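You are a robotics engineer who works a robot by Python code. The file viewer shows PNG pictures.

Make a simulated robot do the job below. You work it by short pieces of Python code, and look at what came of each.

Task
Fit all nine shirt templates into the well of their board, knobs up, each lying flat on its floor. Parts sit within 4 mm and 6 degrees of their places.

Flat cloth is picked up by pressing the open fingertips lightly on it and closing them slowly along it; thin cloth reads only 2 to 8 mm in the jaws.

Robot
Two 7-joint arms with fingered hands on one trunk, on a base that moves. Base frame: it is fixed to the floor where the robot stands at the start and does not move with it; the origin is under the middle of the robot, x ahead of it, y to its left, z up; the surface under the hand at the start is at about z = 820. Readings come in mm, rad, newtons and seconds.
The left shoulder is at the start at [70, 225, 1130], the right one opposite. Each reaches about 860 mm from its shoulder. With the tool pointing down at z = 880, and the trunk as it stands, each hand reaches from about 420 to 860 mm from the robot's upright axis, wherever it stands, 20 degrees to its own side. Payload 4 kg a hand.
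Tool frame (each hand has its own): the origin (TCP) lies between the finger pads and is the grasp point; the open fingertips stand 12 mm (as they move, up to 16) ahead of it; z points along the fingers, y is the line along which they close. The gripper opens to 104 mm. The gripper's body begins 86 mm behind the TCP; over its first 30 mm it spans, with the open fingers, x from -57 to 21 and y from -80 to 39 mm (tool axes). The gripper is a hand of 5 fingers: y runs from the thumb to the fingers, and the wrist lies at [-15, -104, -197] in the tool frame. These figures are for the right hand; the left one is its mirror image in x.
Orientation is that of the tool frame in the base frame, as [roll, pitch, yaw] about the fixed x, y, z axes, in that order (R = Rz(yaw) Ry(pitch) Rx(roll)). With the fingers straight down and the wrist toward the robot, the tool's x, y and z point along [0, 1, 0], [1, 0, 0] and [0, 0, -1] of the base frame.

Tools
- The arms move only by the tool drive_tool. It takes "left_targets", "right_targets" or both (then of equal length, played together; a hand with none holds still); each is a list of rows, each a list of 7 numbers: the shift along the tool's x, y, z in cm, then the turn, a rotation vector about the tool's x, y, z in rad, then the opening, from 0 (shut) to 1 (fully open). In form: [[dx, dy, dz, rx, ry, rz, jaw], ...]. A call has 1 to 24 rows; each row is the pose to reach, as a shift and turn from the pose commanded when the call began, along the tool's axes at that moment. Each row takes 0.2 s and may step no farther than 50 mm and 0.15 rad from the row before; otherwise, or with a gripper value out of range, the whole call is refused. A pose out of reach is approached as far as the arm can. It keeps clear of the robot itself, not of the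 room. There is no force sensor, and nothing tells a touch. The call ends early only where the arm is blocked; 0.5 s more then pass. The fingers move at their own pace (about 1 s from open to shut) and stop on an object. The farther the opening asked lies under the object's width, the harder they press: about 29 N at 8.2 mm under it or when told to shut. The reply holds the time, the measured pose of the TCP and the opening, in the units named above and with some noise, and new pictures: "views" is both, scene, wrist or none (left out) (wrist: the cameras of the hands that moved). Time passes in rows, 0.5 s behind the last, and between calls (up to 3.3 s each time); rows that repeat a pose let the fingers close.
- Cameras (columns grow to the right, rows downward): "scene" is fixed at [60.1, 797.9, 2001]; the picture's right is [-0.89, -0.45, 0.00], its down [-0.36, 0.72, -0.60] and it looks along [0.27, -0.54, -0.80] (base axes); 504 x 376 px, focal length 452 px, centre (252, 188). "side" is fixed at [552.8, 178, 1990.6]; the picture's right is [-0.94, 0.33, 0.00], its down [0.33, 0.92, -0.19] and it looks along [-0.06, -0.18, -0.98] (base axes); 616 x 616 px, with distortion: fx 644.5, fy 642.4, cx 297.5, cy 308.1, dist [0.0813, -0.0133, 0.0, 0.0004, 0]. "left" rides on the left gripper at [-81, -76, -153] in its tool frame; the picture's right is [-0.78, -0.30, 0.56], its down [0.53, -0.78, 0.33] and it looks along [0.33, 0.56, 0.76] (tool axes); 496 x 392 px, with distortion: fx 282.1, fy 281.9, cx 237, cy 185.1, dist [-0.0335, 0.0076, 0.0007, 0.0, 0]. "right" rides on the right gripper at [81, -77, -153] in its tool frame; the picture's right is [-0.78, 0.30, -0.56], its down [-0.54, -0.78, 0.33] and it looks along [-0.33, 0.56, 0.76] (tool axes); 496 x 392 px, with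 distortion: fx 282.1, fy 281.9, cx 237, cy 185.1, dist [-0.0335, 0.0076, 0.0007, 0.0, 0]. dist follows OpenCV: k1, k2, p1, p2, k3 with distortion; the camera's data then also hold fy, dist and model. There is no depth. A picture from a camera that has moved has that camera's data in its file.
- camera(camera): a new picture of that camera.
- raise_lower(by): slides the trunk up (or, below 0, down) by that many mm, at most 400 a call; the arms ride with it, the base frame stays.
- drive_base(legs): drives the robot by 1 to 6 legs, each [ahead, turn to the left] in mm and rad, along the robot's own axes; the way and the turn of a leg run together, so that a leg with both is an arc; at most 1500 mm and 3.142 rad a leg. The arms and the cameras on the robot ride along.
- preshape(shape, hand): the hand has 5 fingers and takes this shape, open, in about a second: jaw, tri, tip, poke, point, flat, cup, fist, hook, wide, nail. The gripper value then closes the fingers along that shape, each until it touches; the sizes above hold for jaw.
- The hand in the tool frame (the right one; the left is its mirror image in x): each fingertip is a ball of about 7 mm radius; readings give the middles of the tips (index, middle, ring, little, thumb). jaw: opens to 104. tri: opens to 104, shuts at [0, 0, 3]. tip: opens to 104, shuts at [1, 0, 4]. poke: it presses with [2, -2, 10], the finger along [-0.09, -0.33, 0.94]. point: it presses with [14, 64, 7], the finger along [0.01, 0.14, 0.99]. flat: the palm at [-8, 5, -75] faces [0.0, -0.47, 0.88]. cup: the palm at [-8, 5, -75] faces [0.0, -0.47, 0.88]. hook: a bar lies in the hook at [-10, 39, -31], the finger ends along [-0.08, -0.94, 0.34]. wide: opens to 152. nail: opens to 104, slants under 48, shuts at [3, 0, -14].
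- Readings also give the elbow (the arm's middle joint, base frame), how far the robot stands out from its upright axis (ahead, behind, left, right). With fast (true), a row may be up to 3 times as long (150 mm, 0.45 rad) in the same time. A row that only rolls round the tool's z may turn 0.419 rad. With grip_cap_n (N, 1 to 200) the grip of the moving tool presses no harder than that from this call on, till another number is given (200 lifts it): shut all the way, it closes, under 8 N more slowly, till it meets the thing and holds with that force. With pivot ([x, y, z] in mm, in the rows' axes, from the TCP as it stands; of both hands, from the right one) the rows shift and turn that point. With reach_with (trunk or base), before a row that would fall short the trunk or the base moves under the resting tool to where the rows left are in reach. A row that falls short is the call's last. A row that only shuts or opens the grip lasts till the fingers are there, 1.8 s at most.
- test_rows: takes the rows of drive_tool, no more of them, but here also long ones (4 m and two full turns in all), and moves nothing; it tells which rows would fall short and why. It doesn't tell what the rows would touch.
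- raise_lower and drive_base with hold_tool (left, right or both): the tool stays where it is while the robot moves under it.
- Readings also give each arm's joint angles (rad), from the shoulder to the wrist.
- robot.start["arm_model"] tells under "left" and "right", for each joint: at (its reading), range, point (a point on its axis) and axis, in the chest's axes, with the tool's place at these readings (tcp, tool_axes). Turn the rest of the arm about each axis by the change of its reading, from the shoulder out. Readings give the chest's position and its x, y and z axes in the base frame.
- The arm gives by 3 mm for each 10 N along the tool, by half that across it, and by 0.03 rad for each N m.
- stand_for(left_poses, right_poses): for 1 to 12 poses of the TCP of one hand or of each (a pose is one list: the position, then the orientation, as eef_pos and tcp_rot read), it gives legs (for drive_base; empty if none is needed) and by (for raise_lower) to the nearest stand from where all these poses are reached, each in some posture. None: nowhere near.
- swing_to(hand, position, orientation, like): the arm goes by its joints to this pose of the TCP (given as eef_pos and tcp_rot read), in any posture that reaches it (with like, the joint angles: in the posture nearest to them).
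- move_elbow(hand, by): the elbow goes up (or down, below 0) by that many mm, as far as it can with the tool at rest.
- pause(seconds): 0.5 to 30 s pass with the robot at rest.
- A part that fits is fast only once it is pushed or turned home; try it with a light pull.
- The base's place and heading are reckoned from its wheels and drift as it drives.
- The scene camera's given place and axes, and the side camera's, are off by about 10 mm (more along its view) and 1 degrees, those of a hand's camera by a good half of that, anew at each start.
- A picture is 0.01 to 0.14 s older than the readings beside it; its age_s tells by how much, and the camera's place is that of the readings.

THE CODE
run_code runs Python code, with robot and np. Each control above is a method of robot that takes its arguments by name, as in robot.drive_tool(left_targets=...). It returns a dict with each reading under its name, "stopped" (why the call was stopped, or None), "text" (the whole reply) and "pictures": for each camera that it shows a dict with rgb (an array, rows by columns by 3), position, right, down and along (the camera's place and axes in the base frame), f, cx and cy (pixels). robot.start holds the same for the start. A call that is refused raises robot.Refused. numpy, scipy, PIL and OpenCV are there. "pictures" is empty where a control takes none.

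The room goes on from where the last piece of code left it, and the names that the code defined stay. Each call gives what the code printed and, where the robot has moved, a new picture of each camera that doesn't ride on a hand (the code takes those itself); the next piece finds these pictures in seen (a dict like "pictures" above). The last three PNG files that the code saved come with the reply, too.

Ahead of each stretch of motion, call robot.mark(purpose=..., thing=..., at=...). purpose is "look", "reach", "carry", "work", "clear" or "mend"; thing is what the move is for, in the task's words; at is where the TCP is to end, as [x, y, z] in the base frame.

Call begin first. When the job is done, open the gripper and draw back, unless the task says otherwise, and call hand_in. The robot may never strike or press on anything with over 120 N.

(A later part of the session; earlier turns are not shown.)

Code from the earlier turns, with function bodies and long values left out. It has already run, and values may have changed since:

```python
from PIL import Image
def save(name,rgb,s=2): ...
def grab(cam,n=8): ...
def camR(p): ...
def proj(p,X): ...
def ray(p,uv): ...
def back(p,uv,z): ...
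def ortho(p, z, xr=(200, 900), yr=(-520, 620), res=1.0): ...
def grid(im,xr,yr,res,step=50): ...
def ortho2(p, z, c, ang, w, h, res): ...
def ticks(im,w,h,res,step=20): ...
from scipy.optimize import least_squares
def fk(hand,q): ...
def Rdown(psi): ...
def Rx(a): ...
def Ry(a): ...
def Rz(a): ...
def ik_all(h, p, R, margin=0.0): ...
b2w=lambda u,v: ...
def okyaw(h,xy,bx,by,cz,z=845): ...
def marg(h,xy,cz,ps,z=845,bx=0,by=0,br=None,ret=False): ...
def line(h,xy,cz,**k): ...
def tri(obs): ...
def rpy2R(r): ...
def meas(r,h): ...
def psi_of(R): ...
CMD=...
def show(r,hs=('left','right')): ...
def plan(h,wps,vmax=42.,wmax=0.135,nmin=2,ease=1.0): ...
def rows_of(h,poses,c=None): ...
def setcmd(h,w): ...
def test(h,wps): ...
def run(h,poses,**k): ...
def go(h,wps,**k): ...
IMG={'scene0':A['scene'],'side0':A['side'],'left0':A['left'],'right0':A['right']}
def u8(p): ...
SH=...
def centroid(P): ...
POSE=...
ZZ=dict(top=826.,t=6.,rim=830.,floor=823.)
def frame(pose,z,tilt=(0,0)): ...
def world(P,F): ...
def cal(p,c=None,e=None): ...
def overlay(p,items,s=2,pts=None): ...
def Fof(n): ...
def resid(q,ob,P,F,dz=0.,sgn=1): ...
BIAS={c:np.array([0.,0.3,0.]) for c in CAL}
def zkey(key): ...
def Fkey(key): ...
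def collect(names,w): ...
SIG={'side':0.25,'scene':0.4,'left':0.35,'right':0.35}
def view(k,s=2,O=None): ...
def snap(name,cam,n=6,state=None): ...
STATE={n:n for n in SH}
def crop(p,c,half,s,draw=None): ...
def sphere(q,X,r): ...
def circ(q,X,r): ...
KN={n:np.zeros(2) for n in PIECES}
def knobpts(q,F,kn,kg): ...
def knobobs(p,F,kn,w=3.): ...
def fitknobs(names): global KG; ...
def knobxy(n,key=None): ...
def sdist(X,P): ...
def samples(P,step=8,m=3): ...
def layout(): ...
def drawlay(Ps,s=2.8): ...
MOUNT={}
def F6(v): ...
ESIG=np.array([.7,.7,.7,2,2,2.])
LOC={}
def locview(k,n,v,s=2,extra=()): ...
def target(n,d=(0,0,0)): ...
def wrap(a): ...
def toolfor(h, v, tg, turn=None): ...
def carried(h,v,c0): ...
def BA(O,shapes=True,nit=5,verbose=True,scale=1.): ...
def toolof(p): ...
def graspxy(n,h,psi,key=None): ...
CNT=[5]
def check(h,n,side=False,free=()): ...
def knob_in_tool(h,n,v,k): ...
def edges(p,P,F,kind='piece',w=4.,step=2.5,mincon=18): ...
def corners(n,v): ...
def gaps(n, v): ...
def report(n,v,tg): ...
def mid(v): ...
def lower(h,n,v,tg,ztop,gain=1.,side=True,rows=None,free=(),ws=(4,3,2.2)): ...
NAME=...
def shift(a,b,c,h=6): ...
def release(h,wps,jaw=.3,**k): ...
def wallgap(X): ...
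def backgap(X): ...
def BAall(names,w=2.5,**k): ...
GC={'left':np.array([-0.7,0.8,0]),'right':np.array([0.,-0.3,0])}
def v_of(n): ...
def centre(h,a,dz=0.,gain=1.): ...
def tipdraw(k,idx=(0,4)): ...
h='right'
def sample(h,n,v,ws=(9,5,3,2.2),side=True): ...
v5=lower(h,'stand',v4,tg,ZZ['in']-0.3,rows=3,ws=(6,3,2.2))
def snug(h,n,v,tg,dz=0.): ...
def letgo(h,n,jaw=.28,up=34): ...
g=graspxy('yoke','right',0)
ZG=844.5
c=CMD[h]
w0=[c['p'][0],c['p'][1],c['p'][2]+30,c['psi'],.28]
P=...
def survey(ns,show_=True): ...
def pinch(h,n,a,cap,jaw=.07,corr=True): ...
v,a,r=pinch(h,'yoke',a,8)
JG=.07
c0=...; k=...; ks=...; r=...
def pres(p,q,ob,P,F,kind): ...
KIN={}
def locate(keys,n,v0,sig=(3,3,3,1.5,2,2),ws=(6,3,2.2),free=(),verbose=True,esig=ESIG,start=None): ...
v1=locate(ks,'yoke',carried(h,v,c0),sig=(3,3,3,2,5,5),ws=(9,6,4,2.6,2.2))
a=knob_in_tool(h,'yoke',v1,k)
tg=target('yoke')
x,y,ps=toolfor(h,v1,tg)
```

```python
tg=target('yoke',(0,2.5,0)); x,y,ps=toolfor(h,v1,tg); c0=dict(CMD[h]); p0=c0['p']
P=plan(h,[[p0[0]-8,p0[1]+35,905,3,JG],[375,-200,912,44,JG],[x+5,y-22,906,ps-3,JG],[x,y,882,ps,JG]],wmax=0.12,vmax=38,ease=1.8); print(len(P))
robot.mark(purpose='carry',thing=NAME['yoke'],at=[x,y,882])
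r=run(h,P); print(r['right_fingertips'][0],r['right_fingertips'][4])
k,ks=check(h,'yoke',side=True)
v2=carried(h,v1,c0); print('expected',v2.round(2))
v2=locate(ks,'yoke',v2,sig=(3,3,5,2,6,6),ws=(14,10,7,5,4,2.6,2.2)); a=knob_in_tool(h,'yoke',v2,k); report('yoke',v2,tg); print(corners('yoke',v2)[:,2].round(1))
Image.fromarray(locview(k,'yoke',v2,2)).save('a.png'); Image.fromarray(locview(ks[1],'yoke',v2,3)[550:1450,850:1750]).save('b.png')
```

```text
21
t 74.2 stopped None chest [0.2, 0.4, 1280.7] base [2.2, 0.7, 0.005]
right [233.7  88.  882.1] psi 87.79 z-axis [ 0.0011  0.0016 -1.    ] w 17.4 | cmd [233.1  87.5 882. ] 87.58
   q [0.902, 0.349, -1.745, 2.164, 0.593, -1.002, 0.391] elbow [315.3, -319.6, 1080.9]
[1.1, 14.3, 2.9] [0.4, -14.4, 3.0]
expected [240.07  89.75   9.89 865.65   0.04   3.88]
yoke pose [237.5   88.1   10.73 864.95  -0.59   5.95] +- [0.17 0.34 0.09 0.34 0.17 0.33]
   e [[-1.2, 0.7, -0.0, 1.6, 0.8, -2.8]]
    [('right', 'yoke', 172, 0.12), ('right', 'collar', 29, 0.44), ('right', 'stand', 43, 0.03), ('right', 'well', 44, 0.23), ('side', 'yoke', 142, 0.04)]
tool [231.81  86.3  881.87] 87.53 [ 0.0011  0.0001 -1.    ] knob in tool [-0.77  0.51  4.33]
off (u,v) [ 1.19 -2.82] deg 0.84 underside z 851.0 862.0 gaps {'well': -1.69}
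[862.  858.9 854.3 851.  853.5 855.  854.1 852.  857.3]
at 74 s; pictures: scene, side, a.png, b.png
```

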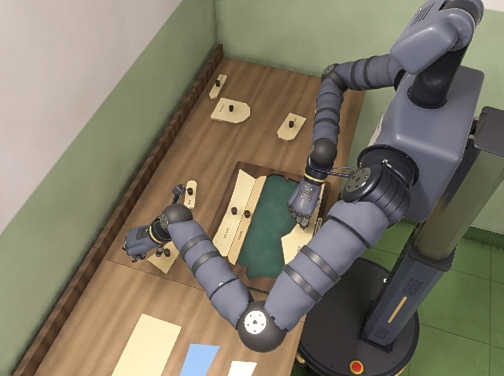

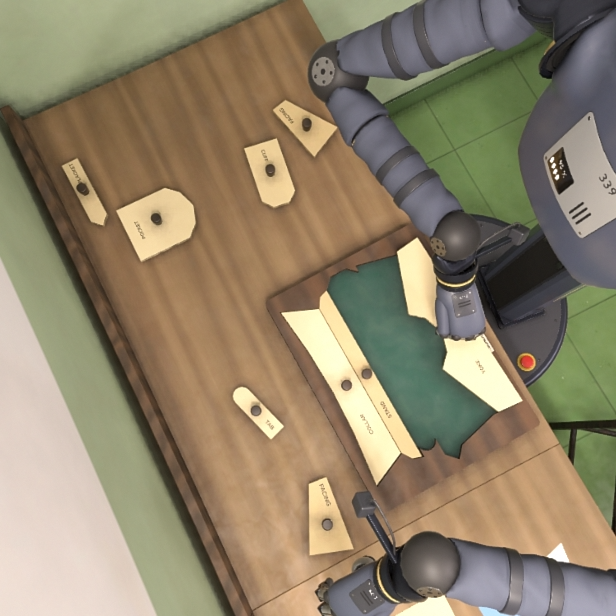

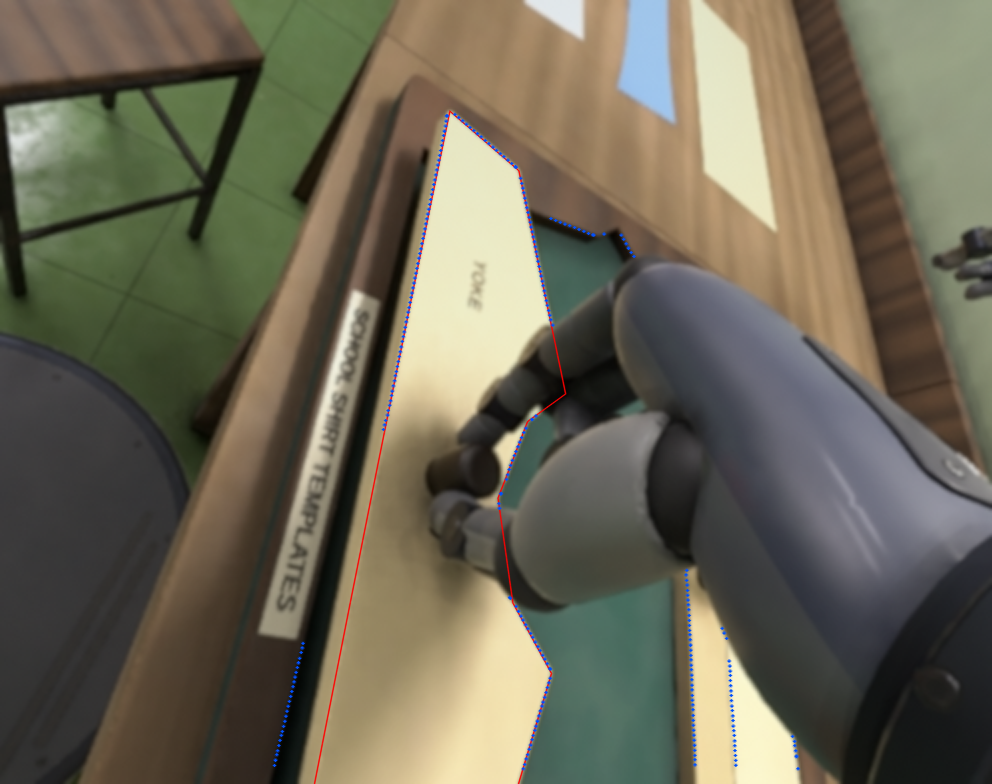

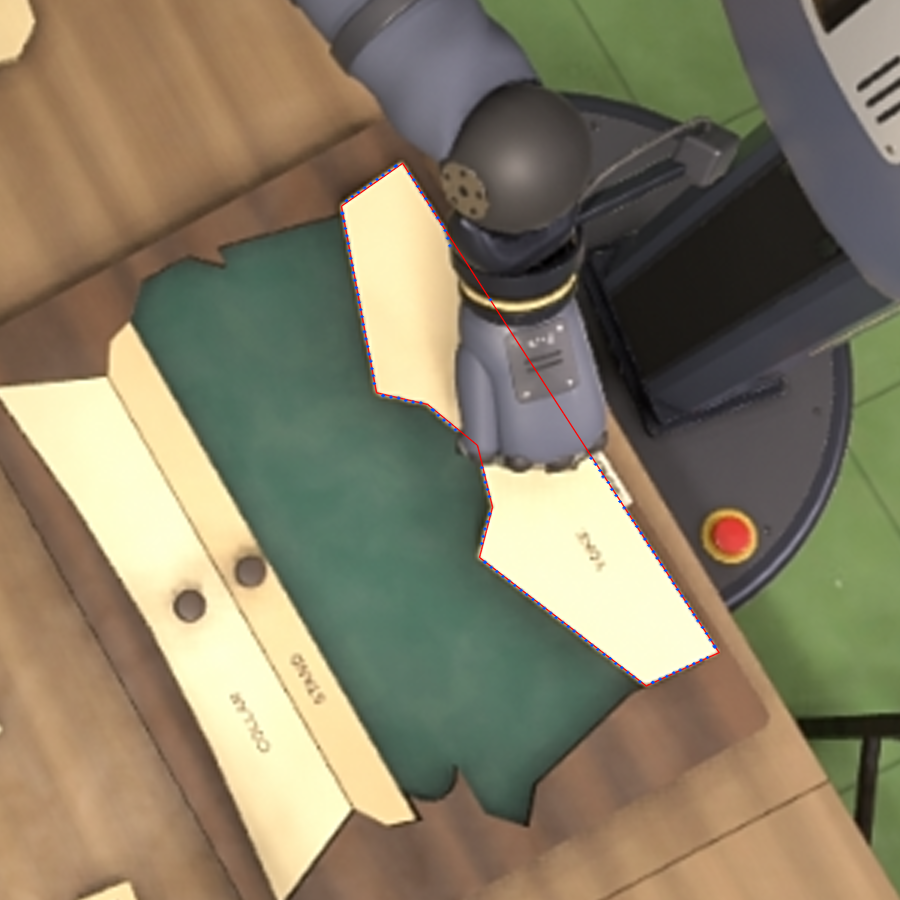

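```python
tg=target('yoke',(0,2.6,0))
v3=lower(h,'yoke',v2,tg,853.6,rows=4,ws=(6,3,2.2)); print(corners('yoke',v3)[:,2].round(1))
```

```text
t 75.3 stopped None chest [0.2, 0.4, 1280.7] base [2.2, 0.7, 0.005]
right [236.6  90.8 870.4] psi 86.93 z-axis [ 0.0011  0.0015 -1.    ] w 17.4 | cmd [236.2  89.3 870.6] 86.74
   q [0.883, 0.347, -1.751, 2.128, 0.576, -0.979, 0.387] elbow [312.9, -319.3, 1077.2]
yoke pose [241.54  90.49  10.16 853.17  -0.53   5.86] +- [0.17 0.3  0.08 0.31 0.15 0.29]
   e [[-0.9, 1.2, -0.4, 2.6, 1.5, -1.4]]
    [('right', 'yoke', 187, 0.1), ('right', 'collar', 19, 0.38), ('right', 'stand', 39, 0.07), ('right', 'F1', 13, 0.25), ('right', 'well', 48, 0.09), ('side', 'yoke', 141, 0.03)]
tool [235.86  89.01 870.08] 86.81 [ 0.0016  0.0008 -1.    ] knob in tool [-0.73  0.25  4.32]
off (u,v) [-0.48  1.47] deg 0.27 underside z 839.3 850.2 gaps {'well': 0.86}
[850.2 847.1 842.6 839.3 841.7 843.3 842.4 840.3 845.5]
at 75 s; pictures: scene, side
```

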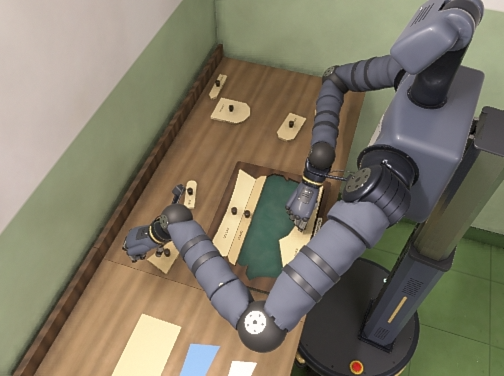

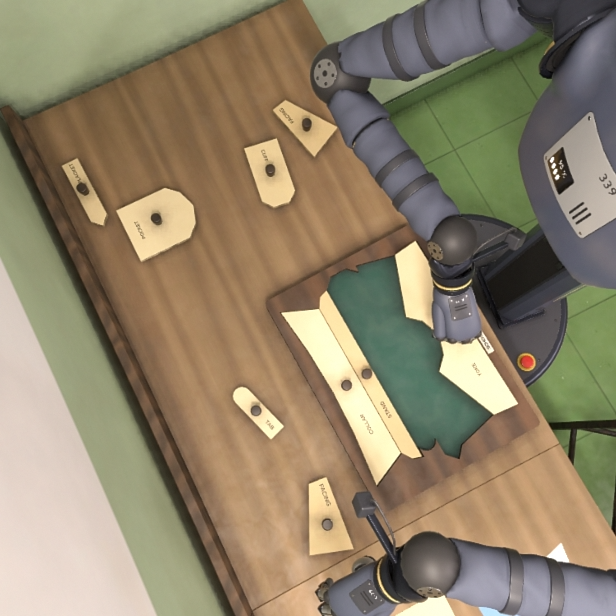

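```python
tg=target('yoke',(0,2.9,0))
v4=lower(h,'yoke',v3,tg,ZZ['in']-1.0,rows=4,ws=(9,6,3,2.2)); print(corners('yoke',v4)[:,2].round(1)); report('yoke',v4,target('yoke'))
Image.fromarray(locview(LOC['k'],'yoke',v4,2)).save('a.png')
```

```text
t 76.6 stopped None chest [0.1, 0.3, 1280.7] base [2.2, 0.7, 0.005]
right [235.   88.3 856.7] psi 86.41 z-axis [ 0.0011  0.0015 -1.    ] w 17.4 | cmd [235.6  88.7 857. ] 86.47
   q [0.855, 0.353, -1.761, 2.105, 0.541, -0.958, 0.386] elbow [305.8, -325.1, 1068.6]
yoke pose [242.04  89.19   9.67 841.19  -0.03   0.35] +- [0.18 0.27 0.08 0.35 0.16 0.28]
   e [[-0.8, 0.3, 0.7, 0.1, 1.6, -1.2]]
    [('right', 'yoke', 240, 0.06), ('right', 'collar', 7, 0.55), ('right', 'stand', 26, 0.1), ('right', 'F1', 20, 0.11), ('right', 'well', 28, 0.05), ('side', 'yoke', 138, 0.03)]
tool [234.93  87.22 857.37] 86.35 [ 0.      0.0021 -1.    ] knob in tool [-0.94  0.69  4.15]
off (u,v) [0.9  1.44] deg -0.22 underside z 832.8 833.5 gaps {'well': 0.57}
[833.5 833.3 833.  832.8 833.  833.1 833.  832.9 833.2]
off (u,v) [0.9  4.34] deg -0.22 underside z 832.8 833.5 gaps {'well': 0.57}
at 77 s; pictures: scene, side, a.png
```

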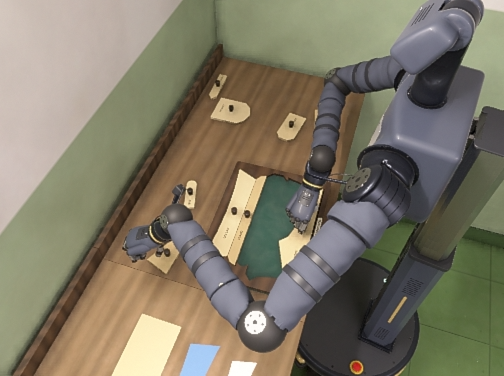

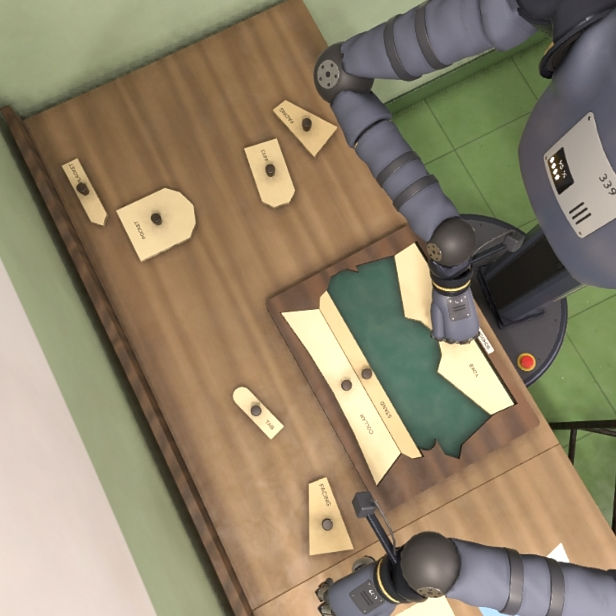

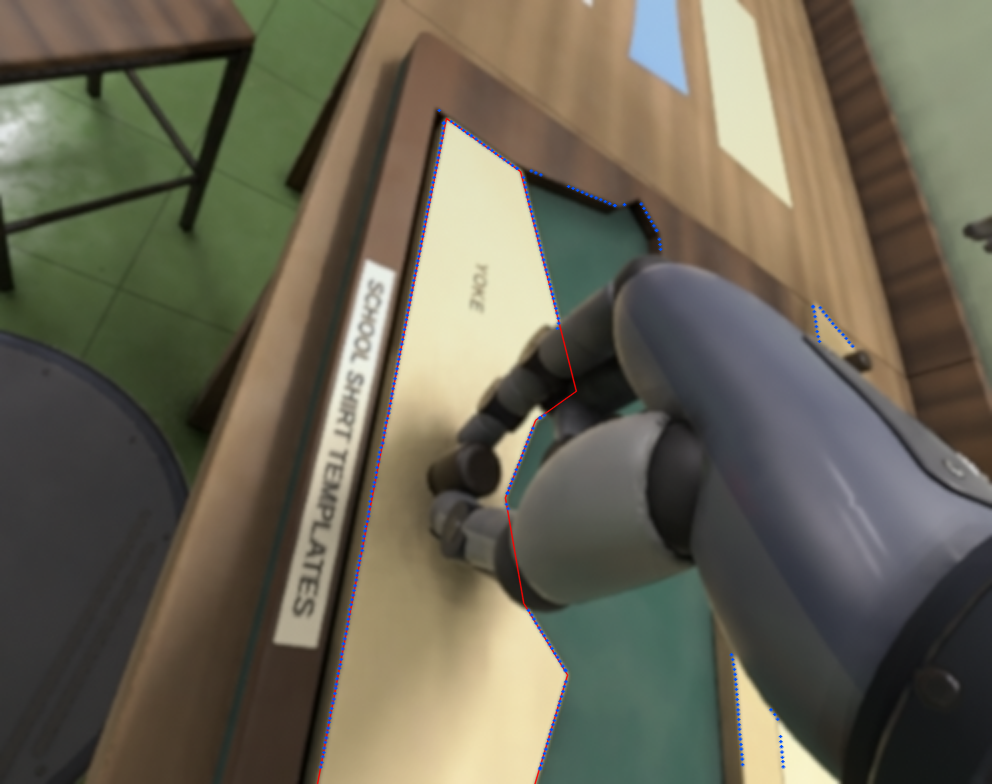

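```python
tg=target('yoke',(0.1,-1.0,0)); c0=dict(CMD[h]); x,y,ps=toolfor(h,mid(v4),tg); p0=c0['p']
robot.mark(purpose='carry',thing=NAME['yoke'],at=[x,y,p0[2]+.4])
r=run(h,np.array([[p0[0]+(x-p0[0])*s,p0[1]+(y-p0[1])*s,p0[2]+.4,c0['psi']+(ps-c0['psi'])*s,JG] for s in(.55,1)]))
k,ks=check(h,'yoke',side=True); v5=locate(ks,'yoke',carried(h,v4,c0),ws=(5,3,2.2)); report('yoke',v5,target('yoke'))
K=knobxy('cuff'); T=target('cuff'); print(K,T)
for a_ in(-75,160,170):
    b_=a_+wrap(T[2]-POSE['cuff'][2])+(360 if a_<0 else 0); print(a_,round(b_),marg('right',K,1280,a_,br=-1,ret=True),marg('right',T,1280,b_,z=856,br=-1,ret=True))
    c=CMD[h]; test(h,[[*c['p'][:2],900,c['psi'],.3],[340,-110,900,(c['psi']+a_)/2,.3],[*K[:2],900,a_,.3],[*K[:2],845,a_,.3],[*K[:2],900,a_,.3],[415,-160,900,(a_+b_)/2,.3],[*T[:2],900,b_,.3],[*T[:2],856,b_,.3]])
```

```text
t 77.3 stopped None chest [0.0, 0.3, 1280.7] base [2.2, 0.7, 0.005]
right [230.9  88.3 857.2] psi 86.41 z-axis [ 0.0011  0.0015 -1.    ] w 17.4 | cmd [230.2  88.5 857.4] 86.68
   q [0.845, 0.351, -1.765, 2.114, 0.527, -0.969, 0.394] elbow [302.7, -321.3, 1065.8]
yoke pose [237.64  89.02   9.53 840.72   0.01   0.23] +- [0.18 0.27 0.08 0.37 0.16 0.27]
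   e [[-0.2, 0.6, -0.2, 0.1, 1.1, -0.7]]
    [('right', 'yoke', 237, 0.08), ('right', 'stand', 22, 0.16), ('right', 'F1', 19, 0.12), ('right', 'well', 28, 0.17), ('side', 'yoke', 139, 0.1)]
off (u,v) [ 0.31 -0.03] deg -0.36 underside z 832.5 833.0 gaps {'well': 0.58}
[ 444.88063844 -306.9104649   828.58535261] [378.27628238  -8.27586556   9.88574852]
-75 115 (np.float64(0.36016480210831503), array([ 1.2 ,  0.84, -1.89,  1.88,  0.74, -1.65,  2.58]), array([ 286., -458., 1189.])) (np.float64(0.8020899927909393), array([ 1.13,  0.52, -1.71,  1.71,  1.68, -0.85, -1.02]), array([ 335., -373., 1150.]))
every row is in reach
right fingertips at the last pose, as now bent (base frame): [[371.0, 4.0, 853.0], [387.0, -6.0, 915.0], [402.0, -1.0, 922.0], [414.0, 2.0, 927.0], [385.0, -22.0, 853.0]]
160 -10 (np.float64(0.5070618137033382), array([ 1.27,  0.77, -1.86,  1.24,  1.99, -1.5 , -2.43]), array([ 307., -442., 1201.])) (np.float64(0.41540071505617027), array([-0.02,  0.04, -0.84,  2.02, -0.52, -1.59,  0.89]), array([  78., -224.,  950.]))
every row is in reach
right fingertips at the last pose, as now bent (base frame): [[392.0, -9.0, 853.0], [375.0, -17.0, 915.0], [370.0, -32.0, 922.0], [366.0, -44.0, 927.0], [363.0, -6.0, 853.0]]
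170 0 (np.float64(0.4441509657494531), array([ 1.26,  0.75, -1.84,  1.25,  1.9 , -1.56, -2.52]), array([ 312., -435., 1198.])) (np.float64(0.4578132792192906), array([ 0.04,  0.14, -0.87,  2.06, -0.37, -1.54,  0.82]), array([  95., -257.,  952.]))
every row is in reach
right fingertips at the last pose, as now bent (base frame): [[392.0, -7.0, 853.0], [376.0, -17.0, 915.0], [374.0, -33.0, 922.0], [372.0, -45.0, 927.0], [363.0, -8.0, 853.0]]
at 77 s; pictures: scene, side
```

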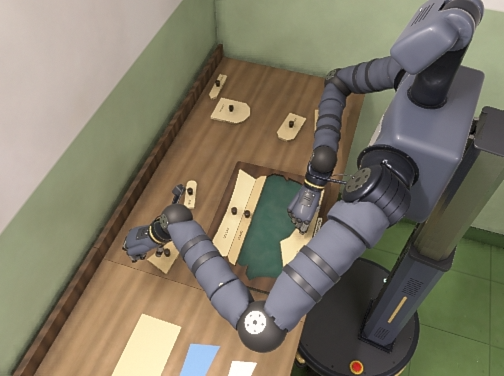

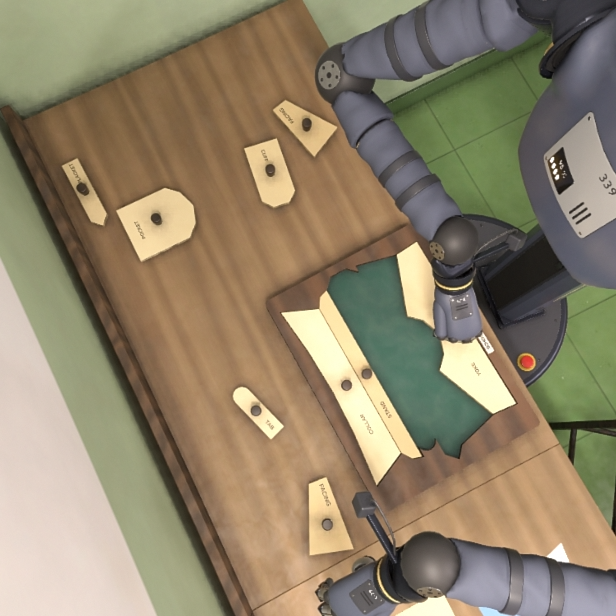

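```python
tg=target('yoke',(0.1,-1.5,0)); r=snug(h,'yoke',v5,tg,0)
def reach(h,n,psi,via,jaw=.34,first=True,zg=ZG,vmax=45):
    g=graspxy(n,h,psi); c=CMD[h]; wps=list(via)+[[g[0],g[1],zg+28,psi,jaw],[g[0],g[1],zg,psi,jaw]]
    P=release(h,[[c['p'][0],c['p'][1],c['p'][2]+30,c['psi'],.28]]+wps,jaw=.28,vmax=vmax,ease=1.3) if first else plan(h,wps,vmax=vmax,ease=1.3)
    print(len(P),P[:4].round(0).tolist(),P[-5:].round(0).tolist())
    robot.mark(purpose='reach',thing=NAME[n],at=[g[0],g[1],zg]); return P
def atknob(h,n):
    k,ks=check(h,n); v=locate(ks,n,v_of(n),sig=(1,1,.3,.1,.1,.1)); LOC['k']=k; return v,knob_in_tool(h,n,v,k)
c=CMD[h]; g=graspxy('cuff',h,165)
P=reach(h,'cuff',165,[[c['p'][0]+22,c['p'][1]-40,912,c['psi']+8,.3],[g[0]-14,g[1]+26,898,160,.34]])
r=run(h,P)
POSE['yoke@']=target('yoke',(0.1,-1.,0)); STATE['yoke']='yoke@'; KIN.pop('yoke')
survey(['collar','stand','yoke'])
v,a=atknob(h,'cuff'); Image.fromarray(locview(LOC['k'],'cuff',v,2)).save('a.png')
```

```text
t 78.1 stopped None chest [0.4, 0.4, 1280.7] base [2.2, 0.7, 0.005]
right [229.   88.7 857.5] psi 86.87 z-axis [ 0.      0.0006 -1.    ] w 17.4 | cmd [228.7  88.4 857.4] 87.04
   q [0.846, 0.349, -1.768, 2.114, 0.529, -0.967, 0.389] elbow [304.7, -318.5, 1065.8]
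15 [[229.0, 88.0, 857.0, 87.0, 0.0], [229.0, 88.0, 869.0, 87.0, 0.0], [234.0, 80.0, 900.0, 89.0, 0.0], [255.0, 42.0, 912.0, 96.0, 0.0]] [[407.0, -238.0, 903.0, 152.0, 0.0], [429.0, -278.0, 898.0, 159.0, 0.0], [444.0, -306.0, 877.0, 165.0, 0.0], [445.0, -307.0, 853.0, 165.0, 0.0], [445.0, -307.0, 844.0, 165.0, 0.0]]
t 82.3 stopped None chest [-0.3, 0.1, 1283.0] base [2.2, 0.7, 0.005]
right [ 444.7 -305.4  844.2] psi 164.86 z-axis [-0.0052 -0.0017 -1.    ] w 35.4 | cmd [ 444.7 -306.9  844.5] 165.0
   q [1.234, 0.757, -1.796, 1.23, 1.918, -1.555, -2.47] elbow [307.5, -435.8, 1194.5]
collar [450.86 126.19   9.62 840.56   0.02  -0.19] [174, 71] off (u,v) [0.22 0.96] deg -0.27 underside z 832.4 832.7 gaps {'stand': 0.89, 'well': -0.08}
stand [407.12 118.21   9.74 840.51  -0.03  -0.01] [88, 44] off (u,v) [0.54 1.55] deg -0.14 underside z 832.4 832.6 gaps {'collar': 0.83, 'well': 0.04}
yoke [236.03  89.32   9.88 840.33   0.01  -0.24] [173, 53] off (u,v) [-0.27 -1.55] deg -0.0 underside z 832.1 832.6 gaps {'well': 0.17}
cuff pose [ 444.51 -306.96  179.36  828.59   -0.01    0.  ] +- [0.27 0.91 0.22 0.1  0.1  0.1 ]
   e [[-1.6, 1.6, -0.6, 1.6, 0.2, 2.8]]
    [('right', 'cuff', 106, 0.02), ('right', 'F2', 176, 0.06), ('right', 'yoke', 64, 0.12)]
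tool [ 446.79 -308.82  844.84] 164.9 [-0.0005 -0.0022 -1.    ] knob in tool [-1.35  2.57  4.25]
at 82 s; pictures: scene, side, well.png, a.png
```

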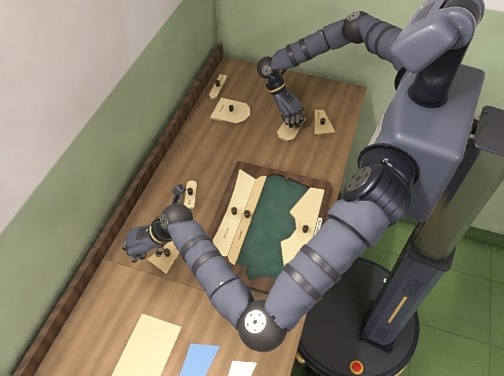

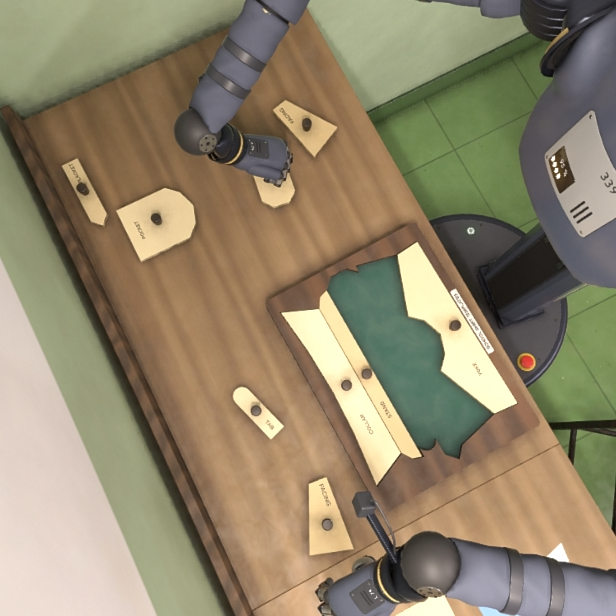

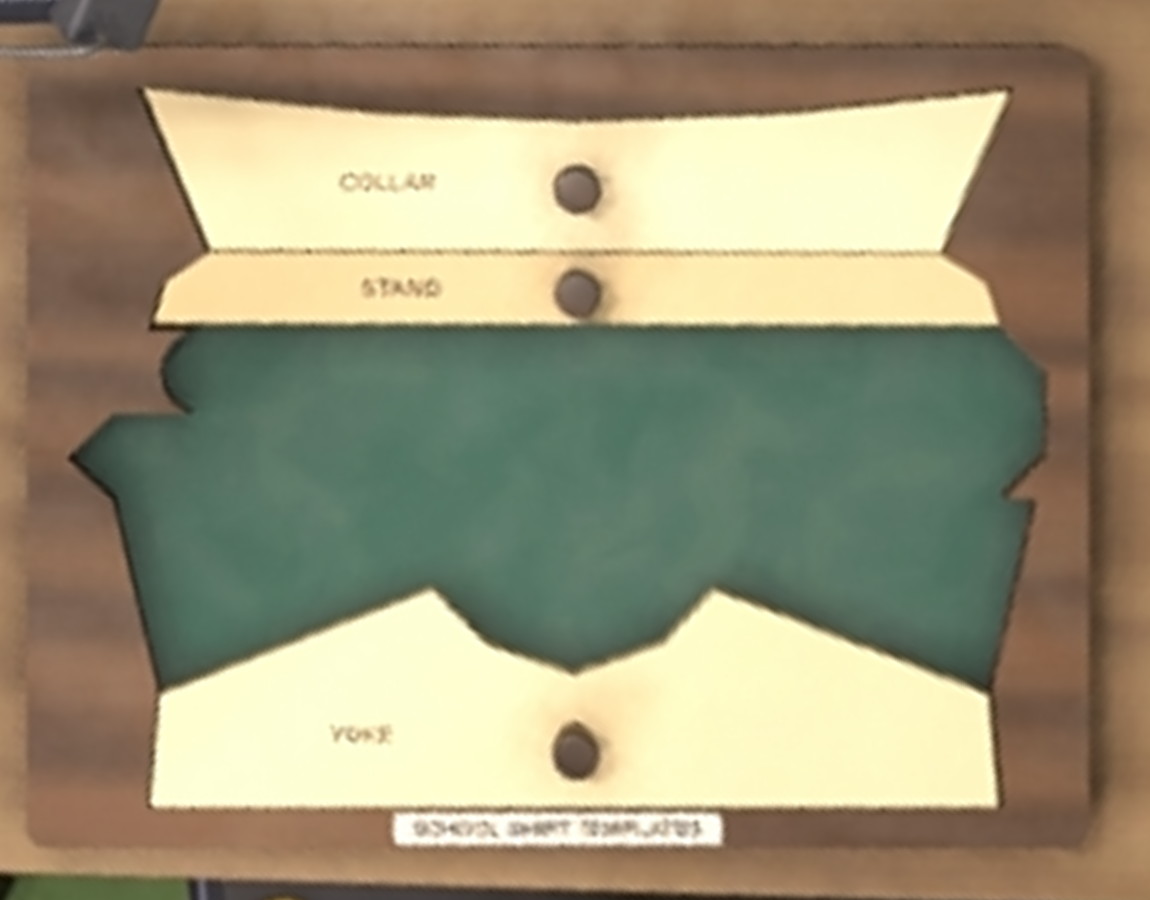

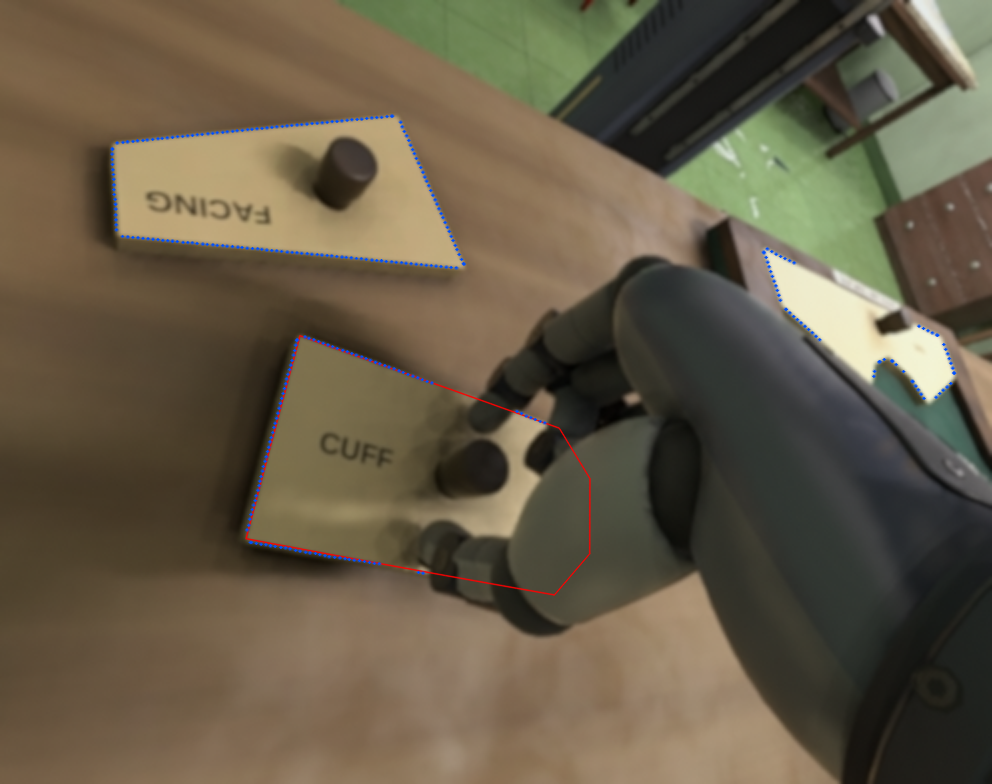

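```python
print([(k_,[n for n,key in p['state'].items() if key is None]) for k_,p in IMG.items() if p['cam']=='right'])
```

```text
[('right0', []), ('right16', []), ('right17', []), ('right18', []), ('right19', ['stand']), ('right20', ['stand']), ('right21', ['stand']), ('right22', ['stand']), ('right23', ['stand']), ('right24', ['stand']), ('right25', ['stand']), ('right26', ['stand']), ('right28', []), ('right29', ['yoke']), ('right30', ['yoke']), ('right31', ['yoke']), ('right32', ['yoke']), ('right33', ['yoke']), ('right34', ['yoke']), ('right36', [])]
at 82 s; pictures: none, as the robot has not moved
```

```python
# pieces that were nudged later must not tie old and new pictures together
for k_ in('side15','side16','side17','scene15','left15','right16','right17','right18'):
    IMG[k_]['state']['collar']='collar@a'
POSE['collar@a']=np.array([450.53,126.08,9.66])
names=['side0','side1','side2','side4','side15','side17','side27','side35','scene0','scene1','scene2','scene4','scene15','scene35','left0','left1','left2','left3','left4','left6','left15','right0','right16','right17','right18','right28','right36']
SH_prev={n:SH[n].copy() for n in SH}
O=BAall(names,3.5,scale=1.5,verbose=False,nit=3); O=BAall(names)
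ZZ['in']=840.5; ZZ['floor']=832.5
fitknobs(names); layout()
for k_ in('right18','right28','right36','right17','right16','right0'): print(k_,IMG[k_]['e'].round(1))
for k_,n,vv in(('right19','stand',np.r_[579.2,-141.7,-91.35,828.5,0,0]),('right29','yoke',np.r_[474.6,-503,-76.7,828.6,0,0])):
    w=locate([k_],n,vv,sig=(3,3,3,.2,.1,.1),ws=(4,2.6,2.2),verbose=False); knob_in_tool('right',n,w,k_)
for k_,vv in(('left7',np.r_[350.2,394.7,-79.9,828.6,0,0]),('left3',np.r_[319.7,394.7,-80.3,828.6,0,0])):
    w=locate([k_],'collar',vv,sig=(3,3,3,.2,.1,.1),ws=(4,2.6,2.2),verbose=False); knob_in_tool('left','collar',w,k_)
a=knob_in_tool('right','cuff',v_of('cuff'),'right36')
```

```text
{'side0': 0.05, 'side1': 0.04, 'side2': 0.04, 'side4': 0.05, 'side15': 0.04, 'side17': 0.05, 'side27': 0.05, 'side35': 0.06, 'scene0': 0.06, 'scene1': 0.06, 'scene2': 0.07, 'scene4': 0.06, 'scene15': 0.06, 'scene35': 0.07, 'left0': 0.07, 'left1': 0.06, 'left2': 0.04, 'left3': 0.05, 'left4': 0.06, 'left6': 0.04, 'left15': 0.09, 'right0': 0.08, 'right16': 0.05, 'right17': 0.05, 'right18': 0.06, 'right28': 0.04, 'right36': 0.07}
scene [ 0.4  5.   3.  -3.  -7.  -0.7] +- [2.2 2.4 2.  1.5 1.5 1.1] [ 0.07  0.23 -0.03]
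side [-1.7  2.6 -3.9 -0.7  2.3  6.1] +- [1.9 1.7 1.5 1.3 1.6 0.7] [0.02 0.17 0.02]
left [  1.1  -2.4   9.8  -7.2   3.7 -10.3] +- [0.9 0.6 1.1 1.  1.  0.9] [0.22 0.   0.22]
right [ 1.8  0.   0.   7.1  0.5 -2. ] +- [0.8 0.6 1.1 1.2 1.1 1. ] [0.2  0.01 0.  ]
{'top': (828.72, 1.36), 't': (6.0, 30.0), 'rim': (840.81, 1.38), 'floor': (832.37, 1.78), 'in': (840.37, 1.48)}
   F1 [558.2  329.57 182.03] [0.34 0.33 0.13]
   F2 [ 348.66 -374.86   20.68] [0.39 0.38 0.18]
   collar [319.22 394.14 -80.41] [0.41 0.36 0.06]
   collar1 [320.09 395.31 -80.55] [0.54 0.45 0.1 ]
   collar2 [350.62 395.74 -80.38] [0.44 0.37 0.08]
   collar@ [450.56 126.49   9.55] [0.3  0.36 0.08]
   collar@a [450.   126.39   9.56] [0.3  0.32 0.07]
   cuff [ 443.35 -306.27  179.33] [0.33 0.36 0.14]
   placket [ 787.21 -383.37    9.65] [0.44 0.56 0.14]
   pocket [ 674.83 -282.2     8.05] [0.36 0.37 0.14]
   stand [ 577.25 -140.5   -93.04] [0.33 0.28 0.06]
   stand@ [406.49 118.56   9.63] [0.32 0.47 0.08]
   tab [ 611.55  116.26 -154.5 ] [0.3  0.33 0.16]
   well [343.21 108.24   9.78] [0.32 0.31 0.05]
   yoke [ 472.69 -501.87  -76.81] [0.44 0.46 0.09]
   yoke@ [235.66  90.06   9.76] [0.4  0.44 0.1 ]
knob h,r_top,r_base [20.75  9.49  7.24] 0.19 {'collar': ([0.2, -2.6], 14), 'stand': ([-0.1, 0.4], 18), 'pocket': ([0.4, 0.1], 21), 'cuff': ([0.7, -0.1], 9), 'F1': ([4.6, 0.4], 17), 'F2': ([-4.4, 0.7], 14), 'yoke': ([0.2, -6.8], 18), 'tab': ([-1.4, 0.2], 18), 'placket': ([-0.2, -0.1], 18)}
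gap 1.65 spread [-0.47 -0.05  0.04  0.24] {'collar': [-0.0, 107.8], 'stand': [0.0, 62.8], 'pocket': [-0.1, -14.0], 'cuff': [120.0, 14.2], 'F1': [123.6, -48.2], 'F2': [-123.8, -48.3], 'yoke': [-0.1, -107.6], 'tab': [-109.2, 31.2], 'placket': [-124.8, -2.8]}
right18 [-0.4 -0.2 -0.7 -0.8  0.5 -0.4]
right28 [-0.   0.2  0.5  0.7  0.1 -0.4]
right36 [-0.2  0.1  0.3 -0.1  0.3  1.2]
right17 [ 0.7 -0.  -0.   0.7 -0.8  0.1]
right16 [-0.2  0.2  0.2  0.5  0.7 -0.5]
right0 [ 0.1 -0.3 -0.3 -0.5 -0.9 -0. ]
tool [ 578.52 -142.44  844.53] -64.91 [-0.0014  0.0005 -1.    ] knob in tool [-0.1  -0.76  4.09]
tool [ 472.06 -495.43  844.96] -0.16 [ 0.0005  0.0002 -1.    ] knob in tool [ 0.   -0.82  4.32]
tool [351.45 398.2  843.11] -89.98 [ 0.0015 -0.0002 -1.    ] knob in tool [-1.5   0.74  2.53]
tool [317.64 397.42 844.67] -90.0 [ 0.0016 -0.0041 -1.    ] knob in tool [ 1.89 -0.36  4.  ]
tool [ 444.66 -307.79  845.43] 164.88 [-0.0026 -0.0032 -1.    ] knob in tool [-1.82  1.76  4.71]
at 82 s; pictures: none, as the robot has not moved
```

```python
GC['right']=np.array([0.,-0.8,0]); GC['left']=np.array([-0.7,0.2,0])
def pinch_lift(h,n,a,cap=6,jaw=.07,up=42):
    c=dict(CMD[h]); p1=centre(h,a) if np.linalg.norm(a[:2]-GC[h][:2])>0.7 else c['p']
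    robot.mark(purpose='reach',thing=NAME[n],at=[float(x) for x in p1])
    r=run(h,np.array([np.r_[p1,c['psi'],.24],np.r_[p1,c['psi'],jaw]]),grip_cap_n=cap); print(r[h+'_fingertips'][0],r[h+'_fingertips'][4])
    v0=v_of(n); STATE[n]=None
    k,ks=check(h,n); v=locate(ks,n,v0,sig=(2,2,4,.3,.3,.3),ws=(7,4,2.6,2.2)); a=knob_in_tool(h,n,v,k); LOC['k']=k
    ok=abs(a[0]-GC[h][0])<2.2 and 13<r[h+'_gripper_width']<23; KIN[n]=(h,a); print('grip ok',ok)
    return v,ok
v,ok=pinch_lift(h,'cuff',a)
Image.fromarray(locview(LOC['k'],'cuff',v,2)).save('a.png')
def carry_plan(h,n,v,tg,turn,via_z=903,top=857,mids=(),wmax=0.14,vmax=40,ease=1.4,f0=0.1,f1=0.93):
    x,y,ps=toolfor(h,v,tg,turn); c=CMD[h]; p0=c['p']; zh=p0[2]+top-v[3]; J=c['jaw']; d=np.array([x,y])-p0[:2]; dp=ps-c['psi']; u=d/np.linalg.norm(d)
    wps=[[*p0[:2],p0[2]+16,c['psi']+0.01*dp,J],[*(p0[:2]+u*22),via_z,c['psi']+f0*dp,J]]+[[*m[:2],via_z+3,c['psi']+m[2]*dp,J] for m in mids]+[[*(np.array([x,y])-u*16),via_z-3,c['psi']+f1*dp,J],[x,y,zh,ps,J]]
    P=plan(h,wps,wmax=wmax,vmax=vmax,ease=ease); print(len(P)); return P
tg=target('cuff',(-4,-1,0)); P=carry_plan(h,'cuff',v,tg,-170); print(P.round(1))
```

```text
t 83.8 stopped None chest [-0.2, 0.1, 1283.0] base [2.2, 0.7, 0.005]
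right [ 442.  -304.3  844.3] psi 164.86 z-axis [-0.0033 -0.0022 -1.    ] w 14.6 | cmd [ 442.7 -304.4  844.5] 165.0
   q [1.232, 0.759, -1.796, 1.246, 1.915, -1.55, -2.459] elbow [307.5, -435.8, 1194.5]
[0.8, 14.3, 4.5] [0.1, -16.2, 3.6]
cuff pose [ 443.18 -306.51  179.1   828.63   -0.02   -0.09] +- [0.29 1.41 0.28 0.28 0.3  0.28]
   e [[0.9, 0.2, 0.4, 0.1, 0.7, 0.2]]
    [('right', 'cuff', 139, 0.03), ('right', 'F2', 179, 0.03), ('right', 'yoke', 71, 0.11)]
tool [ 442.7  -305.63  845.15] 164.88 [-0.0027 -0.0041 -1.    ] knob in tool [ 0.03 -0.58  4.53]
grip ok True
24
[[ 442.7 -304.4  854.   164.2    0.1]
 [ 441.7 -300.2  880.6  159.1    0.1]
 [ 439.  -287.7  901.   151.1    0.1]
 [ 436.2 -275.1  903.   143.1    0.1]
 [ 433.2 -261.5  903.   135.1    0.1]
 [ 430.  -247.1  902.9  127.1    0.1]
 [ 426.7 -232.2  902.9  119.2    0.1]
 [ 423.4 -216.9  902.9  111.2    0.1]
 [ 420.  -201.4  902.8  103.2    0.1]
 [ 416.5 -185.8  902.7   95.2    0.1]
 [ 413.  -170.1  902.6   87.2    0.1]
 [ 409.6 -154.3  902.5   79.2    0.1]
 [ 406.1 -138.5  902.4   71.2    0.1]
 [ 402.6 -122.8  902.2   63.3    0.1]
 [ 399.2 -107.2  902.    55.3    0.1]
 [ 395.8  -91.7  901.8   47.3    0.1]
 [ 392.4  -76.5  901.6   39.3    0.1]
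 [ 389.1  -61.6  901.3   31.3    0.1]
 [ 385.9  -47.2  901.    23.3    0.1]
 [ 382.9  -33.5  900.6   15.3    0.1]
 [ 380.2  -21.2  900.     7.4    0.1]
 [ 378.2  -12.3  889.4    0.9    0.1]
 [ 377.2   -7.4  876.9   -3.     0.1]
 [ 376.8   -5.8  872.9   -4.3    0.1]]
at 84 s; pictures: scene, side, a.png
```

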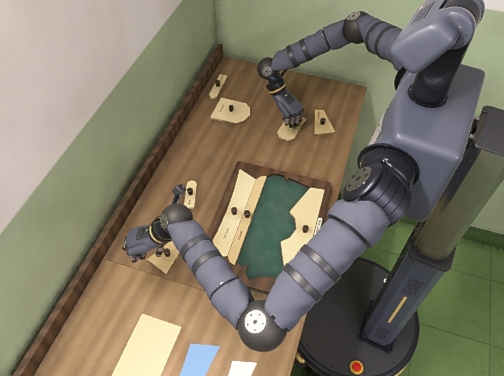

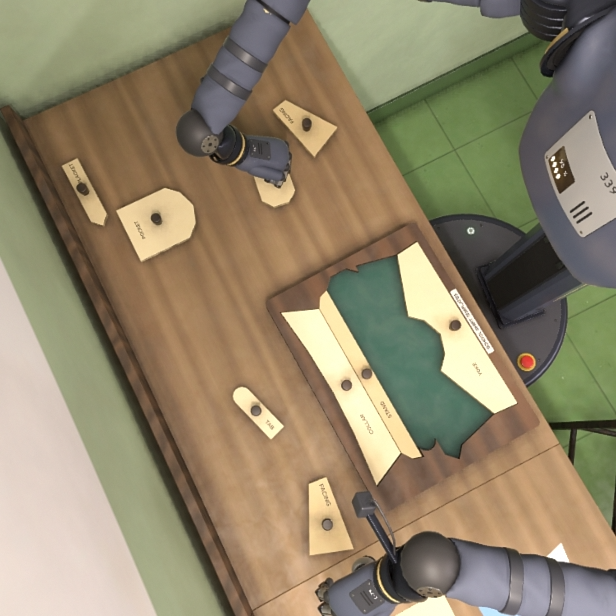

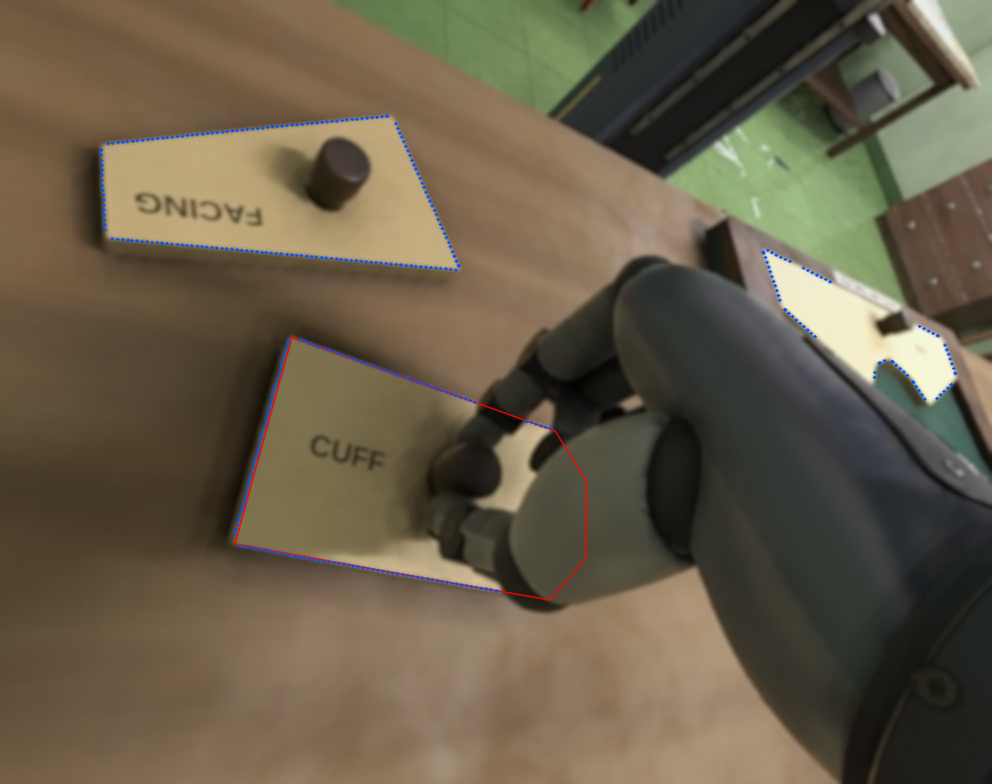

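```python
def carry(h,n,v,P,tg):
    c0=dict(CMD[h]); robot.mark(purpose='carry',thing=NAME[n],at=[float(x) for x in P[-1][:3]])
    for i in range(0,len(P),24): r=run(h,P[i:i+24])
    k,ks=check(h,n,side=True); v2=carried(h,v,c0); print('expected',v2.round(2)); LOC['k']=k; LOC['ks']=ks
    v2=locate(ks,n,v2,sig=(3,3,5,2,4,4),ws=(12,8,5,4,2.6,2.2)); knob_in_tool(h,n,v2,k); report(n,v2,tg)
    c=proj(cal(IMG[ks[1]]),np.r_[v2[:2],v2[3]]); im=locview(ks[1],n,v2,3); x0,y0=int(c[0]*3-392),int(c[1]*3-392)
    Image.fromarray(np.hstack([locview(k,n,v2,2),im[y0:y0+784,x0:x0+784]])).save('a.png'); return v2
v2=carry(h,'cuff',v,P,tg)
```

```text
t 89.1 stopped None chest [-0.3, 0.0, 1280.0] base [2.2, 0.7, 0.005]
right [376.2  -6.2 873.2] psi -4.40 z-axis [ 0.0034 -0.0023 -1.    ] w 14.5 | cmd [376.8  -5.8 872.9] -4.32
   q [0.766, 0.358, -1.574, 2.073, 0.12, -1.763, 1.651] elbow [289.0, -324.2, 1050.4]
expected [375.95  -3.88   9.78 857.    -0.     0.09]
cuff pose [375.85  -4.72   8.27 856.68  -1.39   2.12] +- [0.26 0.24 0.36 0.55 0.72 0.87]
   e [[0.2, -0.7, 0.2, 0.5, -0.3, 1.3]]
    [('right', 'cuff', 84, 0.04), ('right', 'collar', 219, 0.09), ('right', 'stand', 149, 0.38), ('right', 'pocket', 44, 0.07), ('right', 'yoke', 62, 0.03), ('right', 'tab', 22, 0.05), ('right', 'placket', 39, 0.15), ('right', 'well', 33, 0.21), ('side', 'cuff', 58, 0.04)]
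tool [376.89  -5.72 873.46] -4.4 [ 0.0004 -0.0029 -1.    ] knob in tool [ 0.58 -0.61  4.77]
off (u,v) [ 0.82 -0.24] deg -1.51 underside z 846.2 850.9 gaps {'stand': 2.81, 'well': 1.62}
at 89 s; pictures: scene, side, a.png
```

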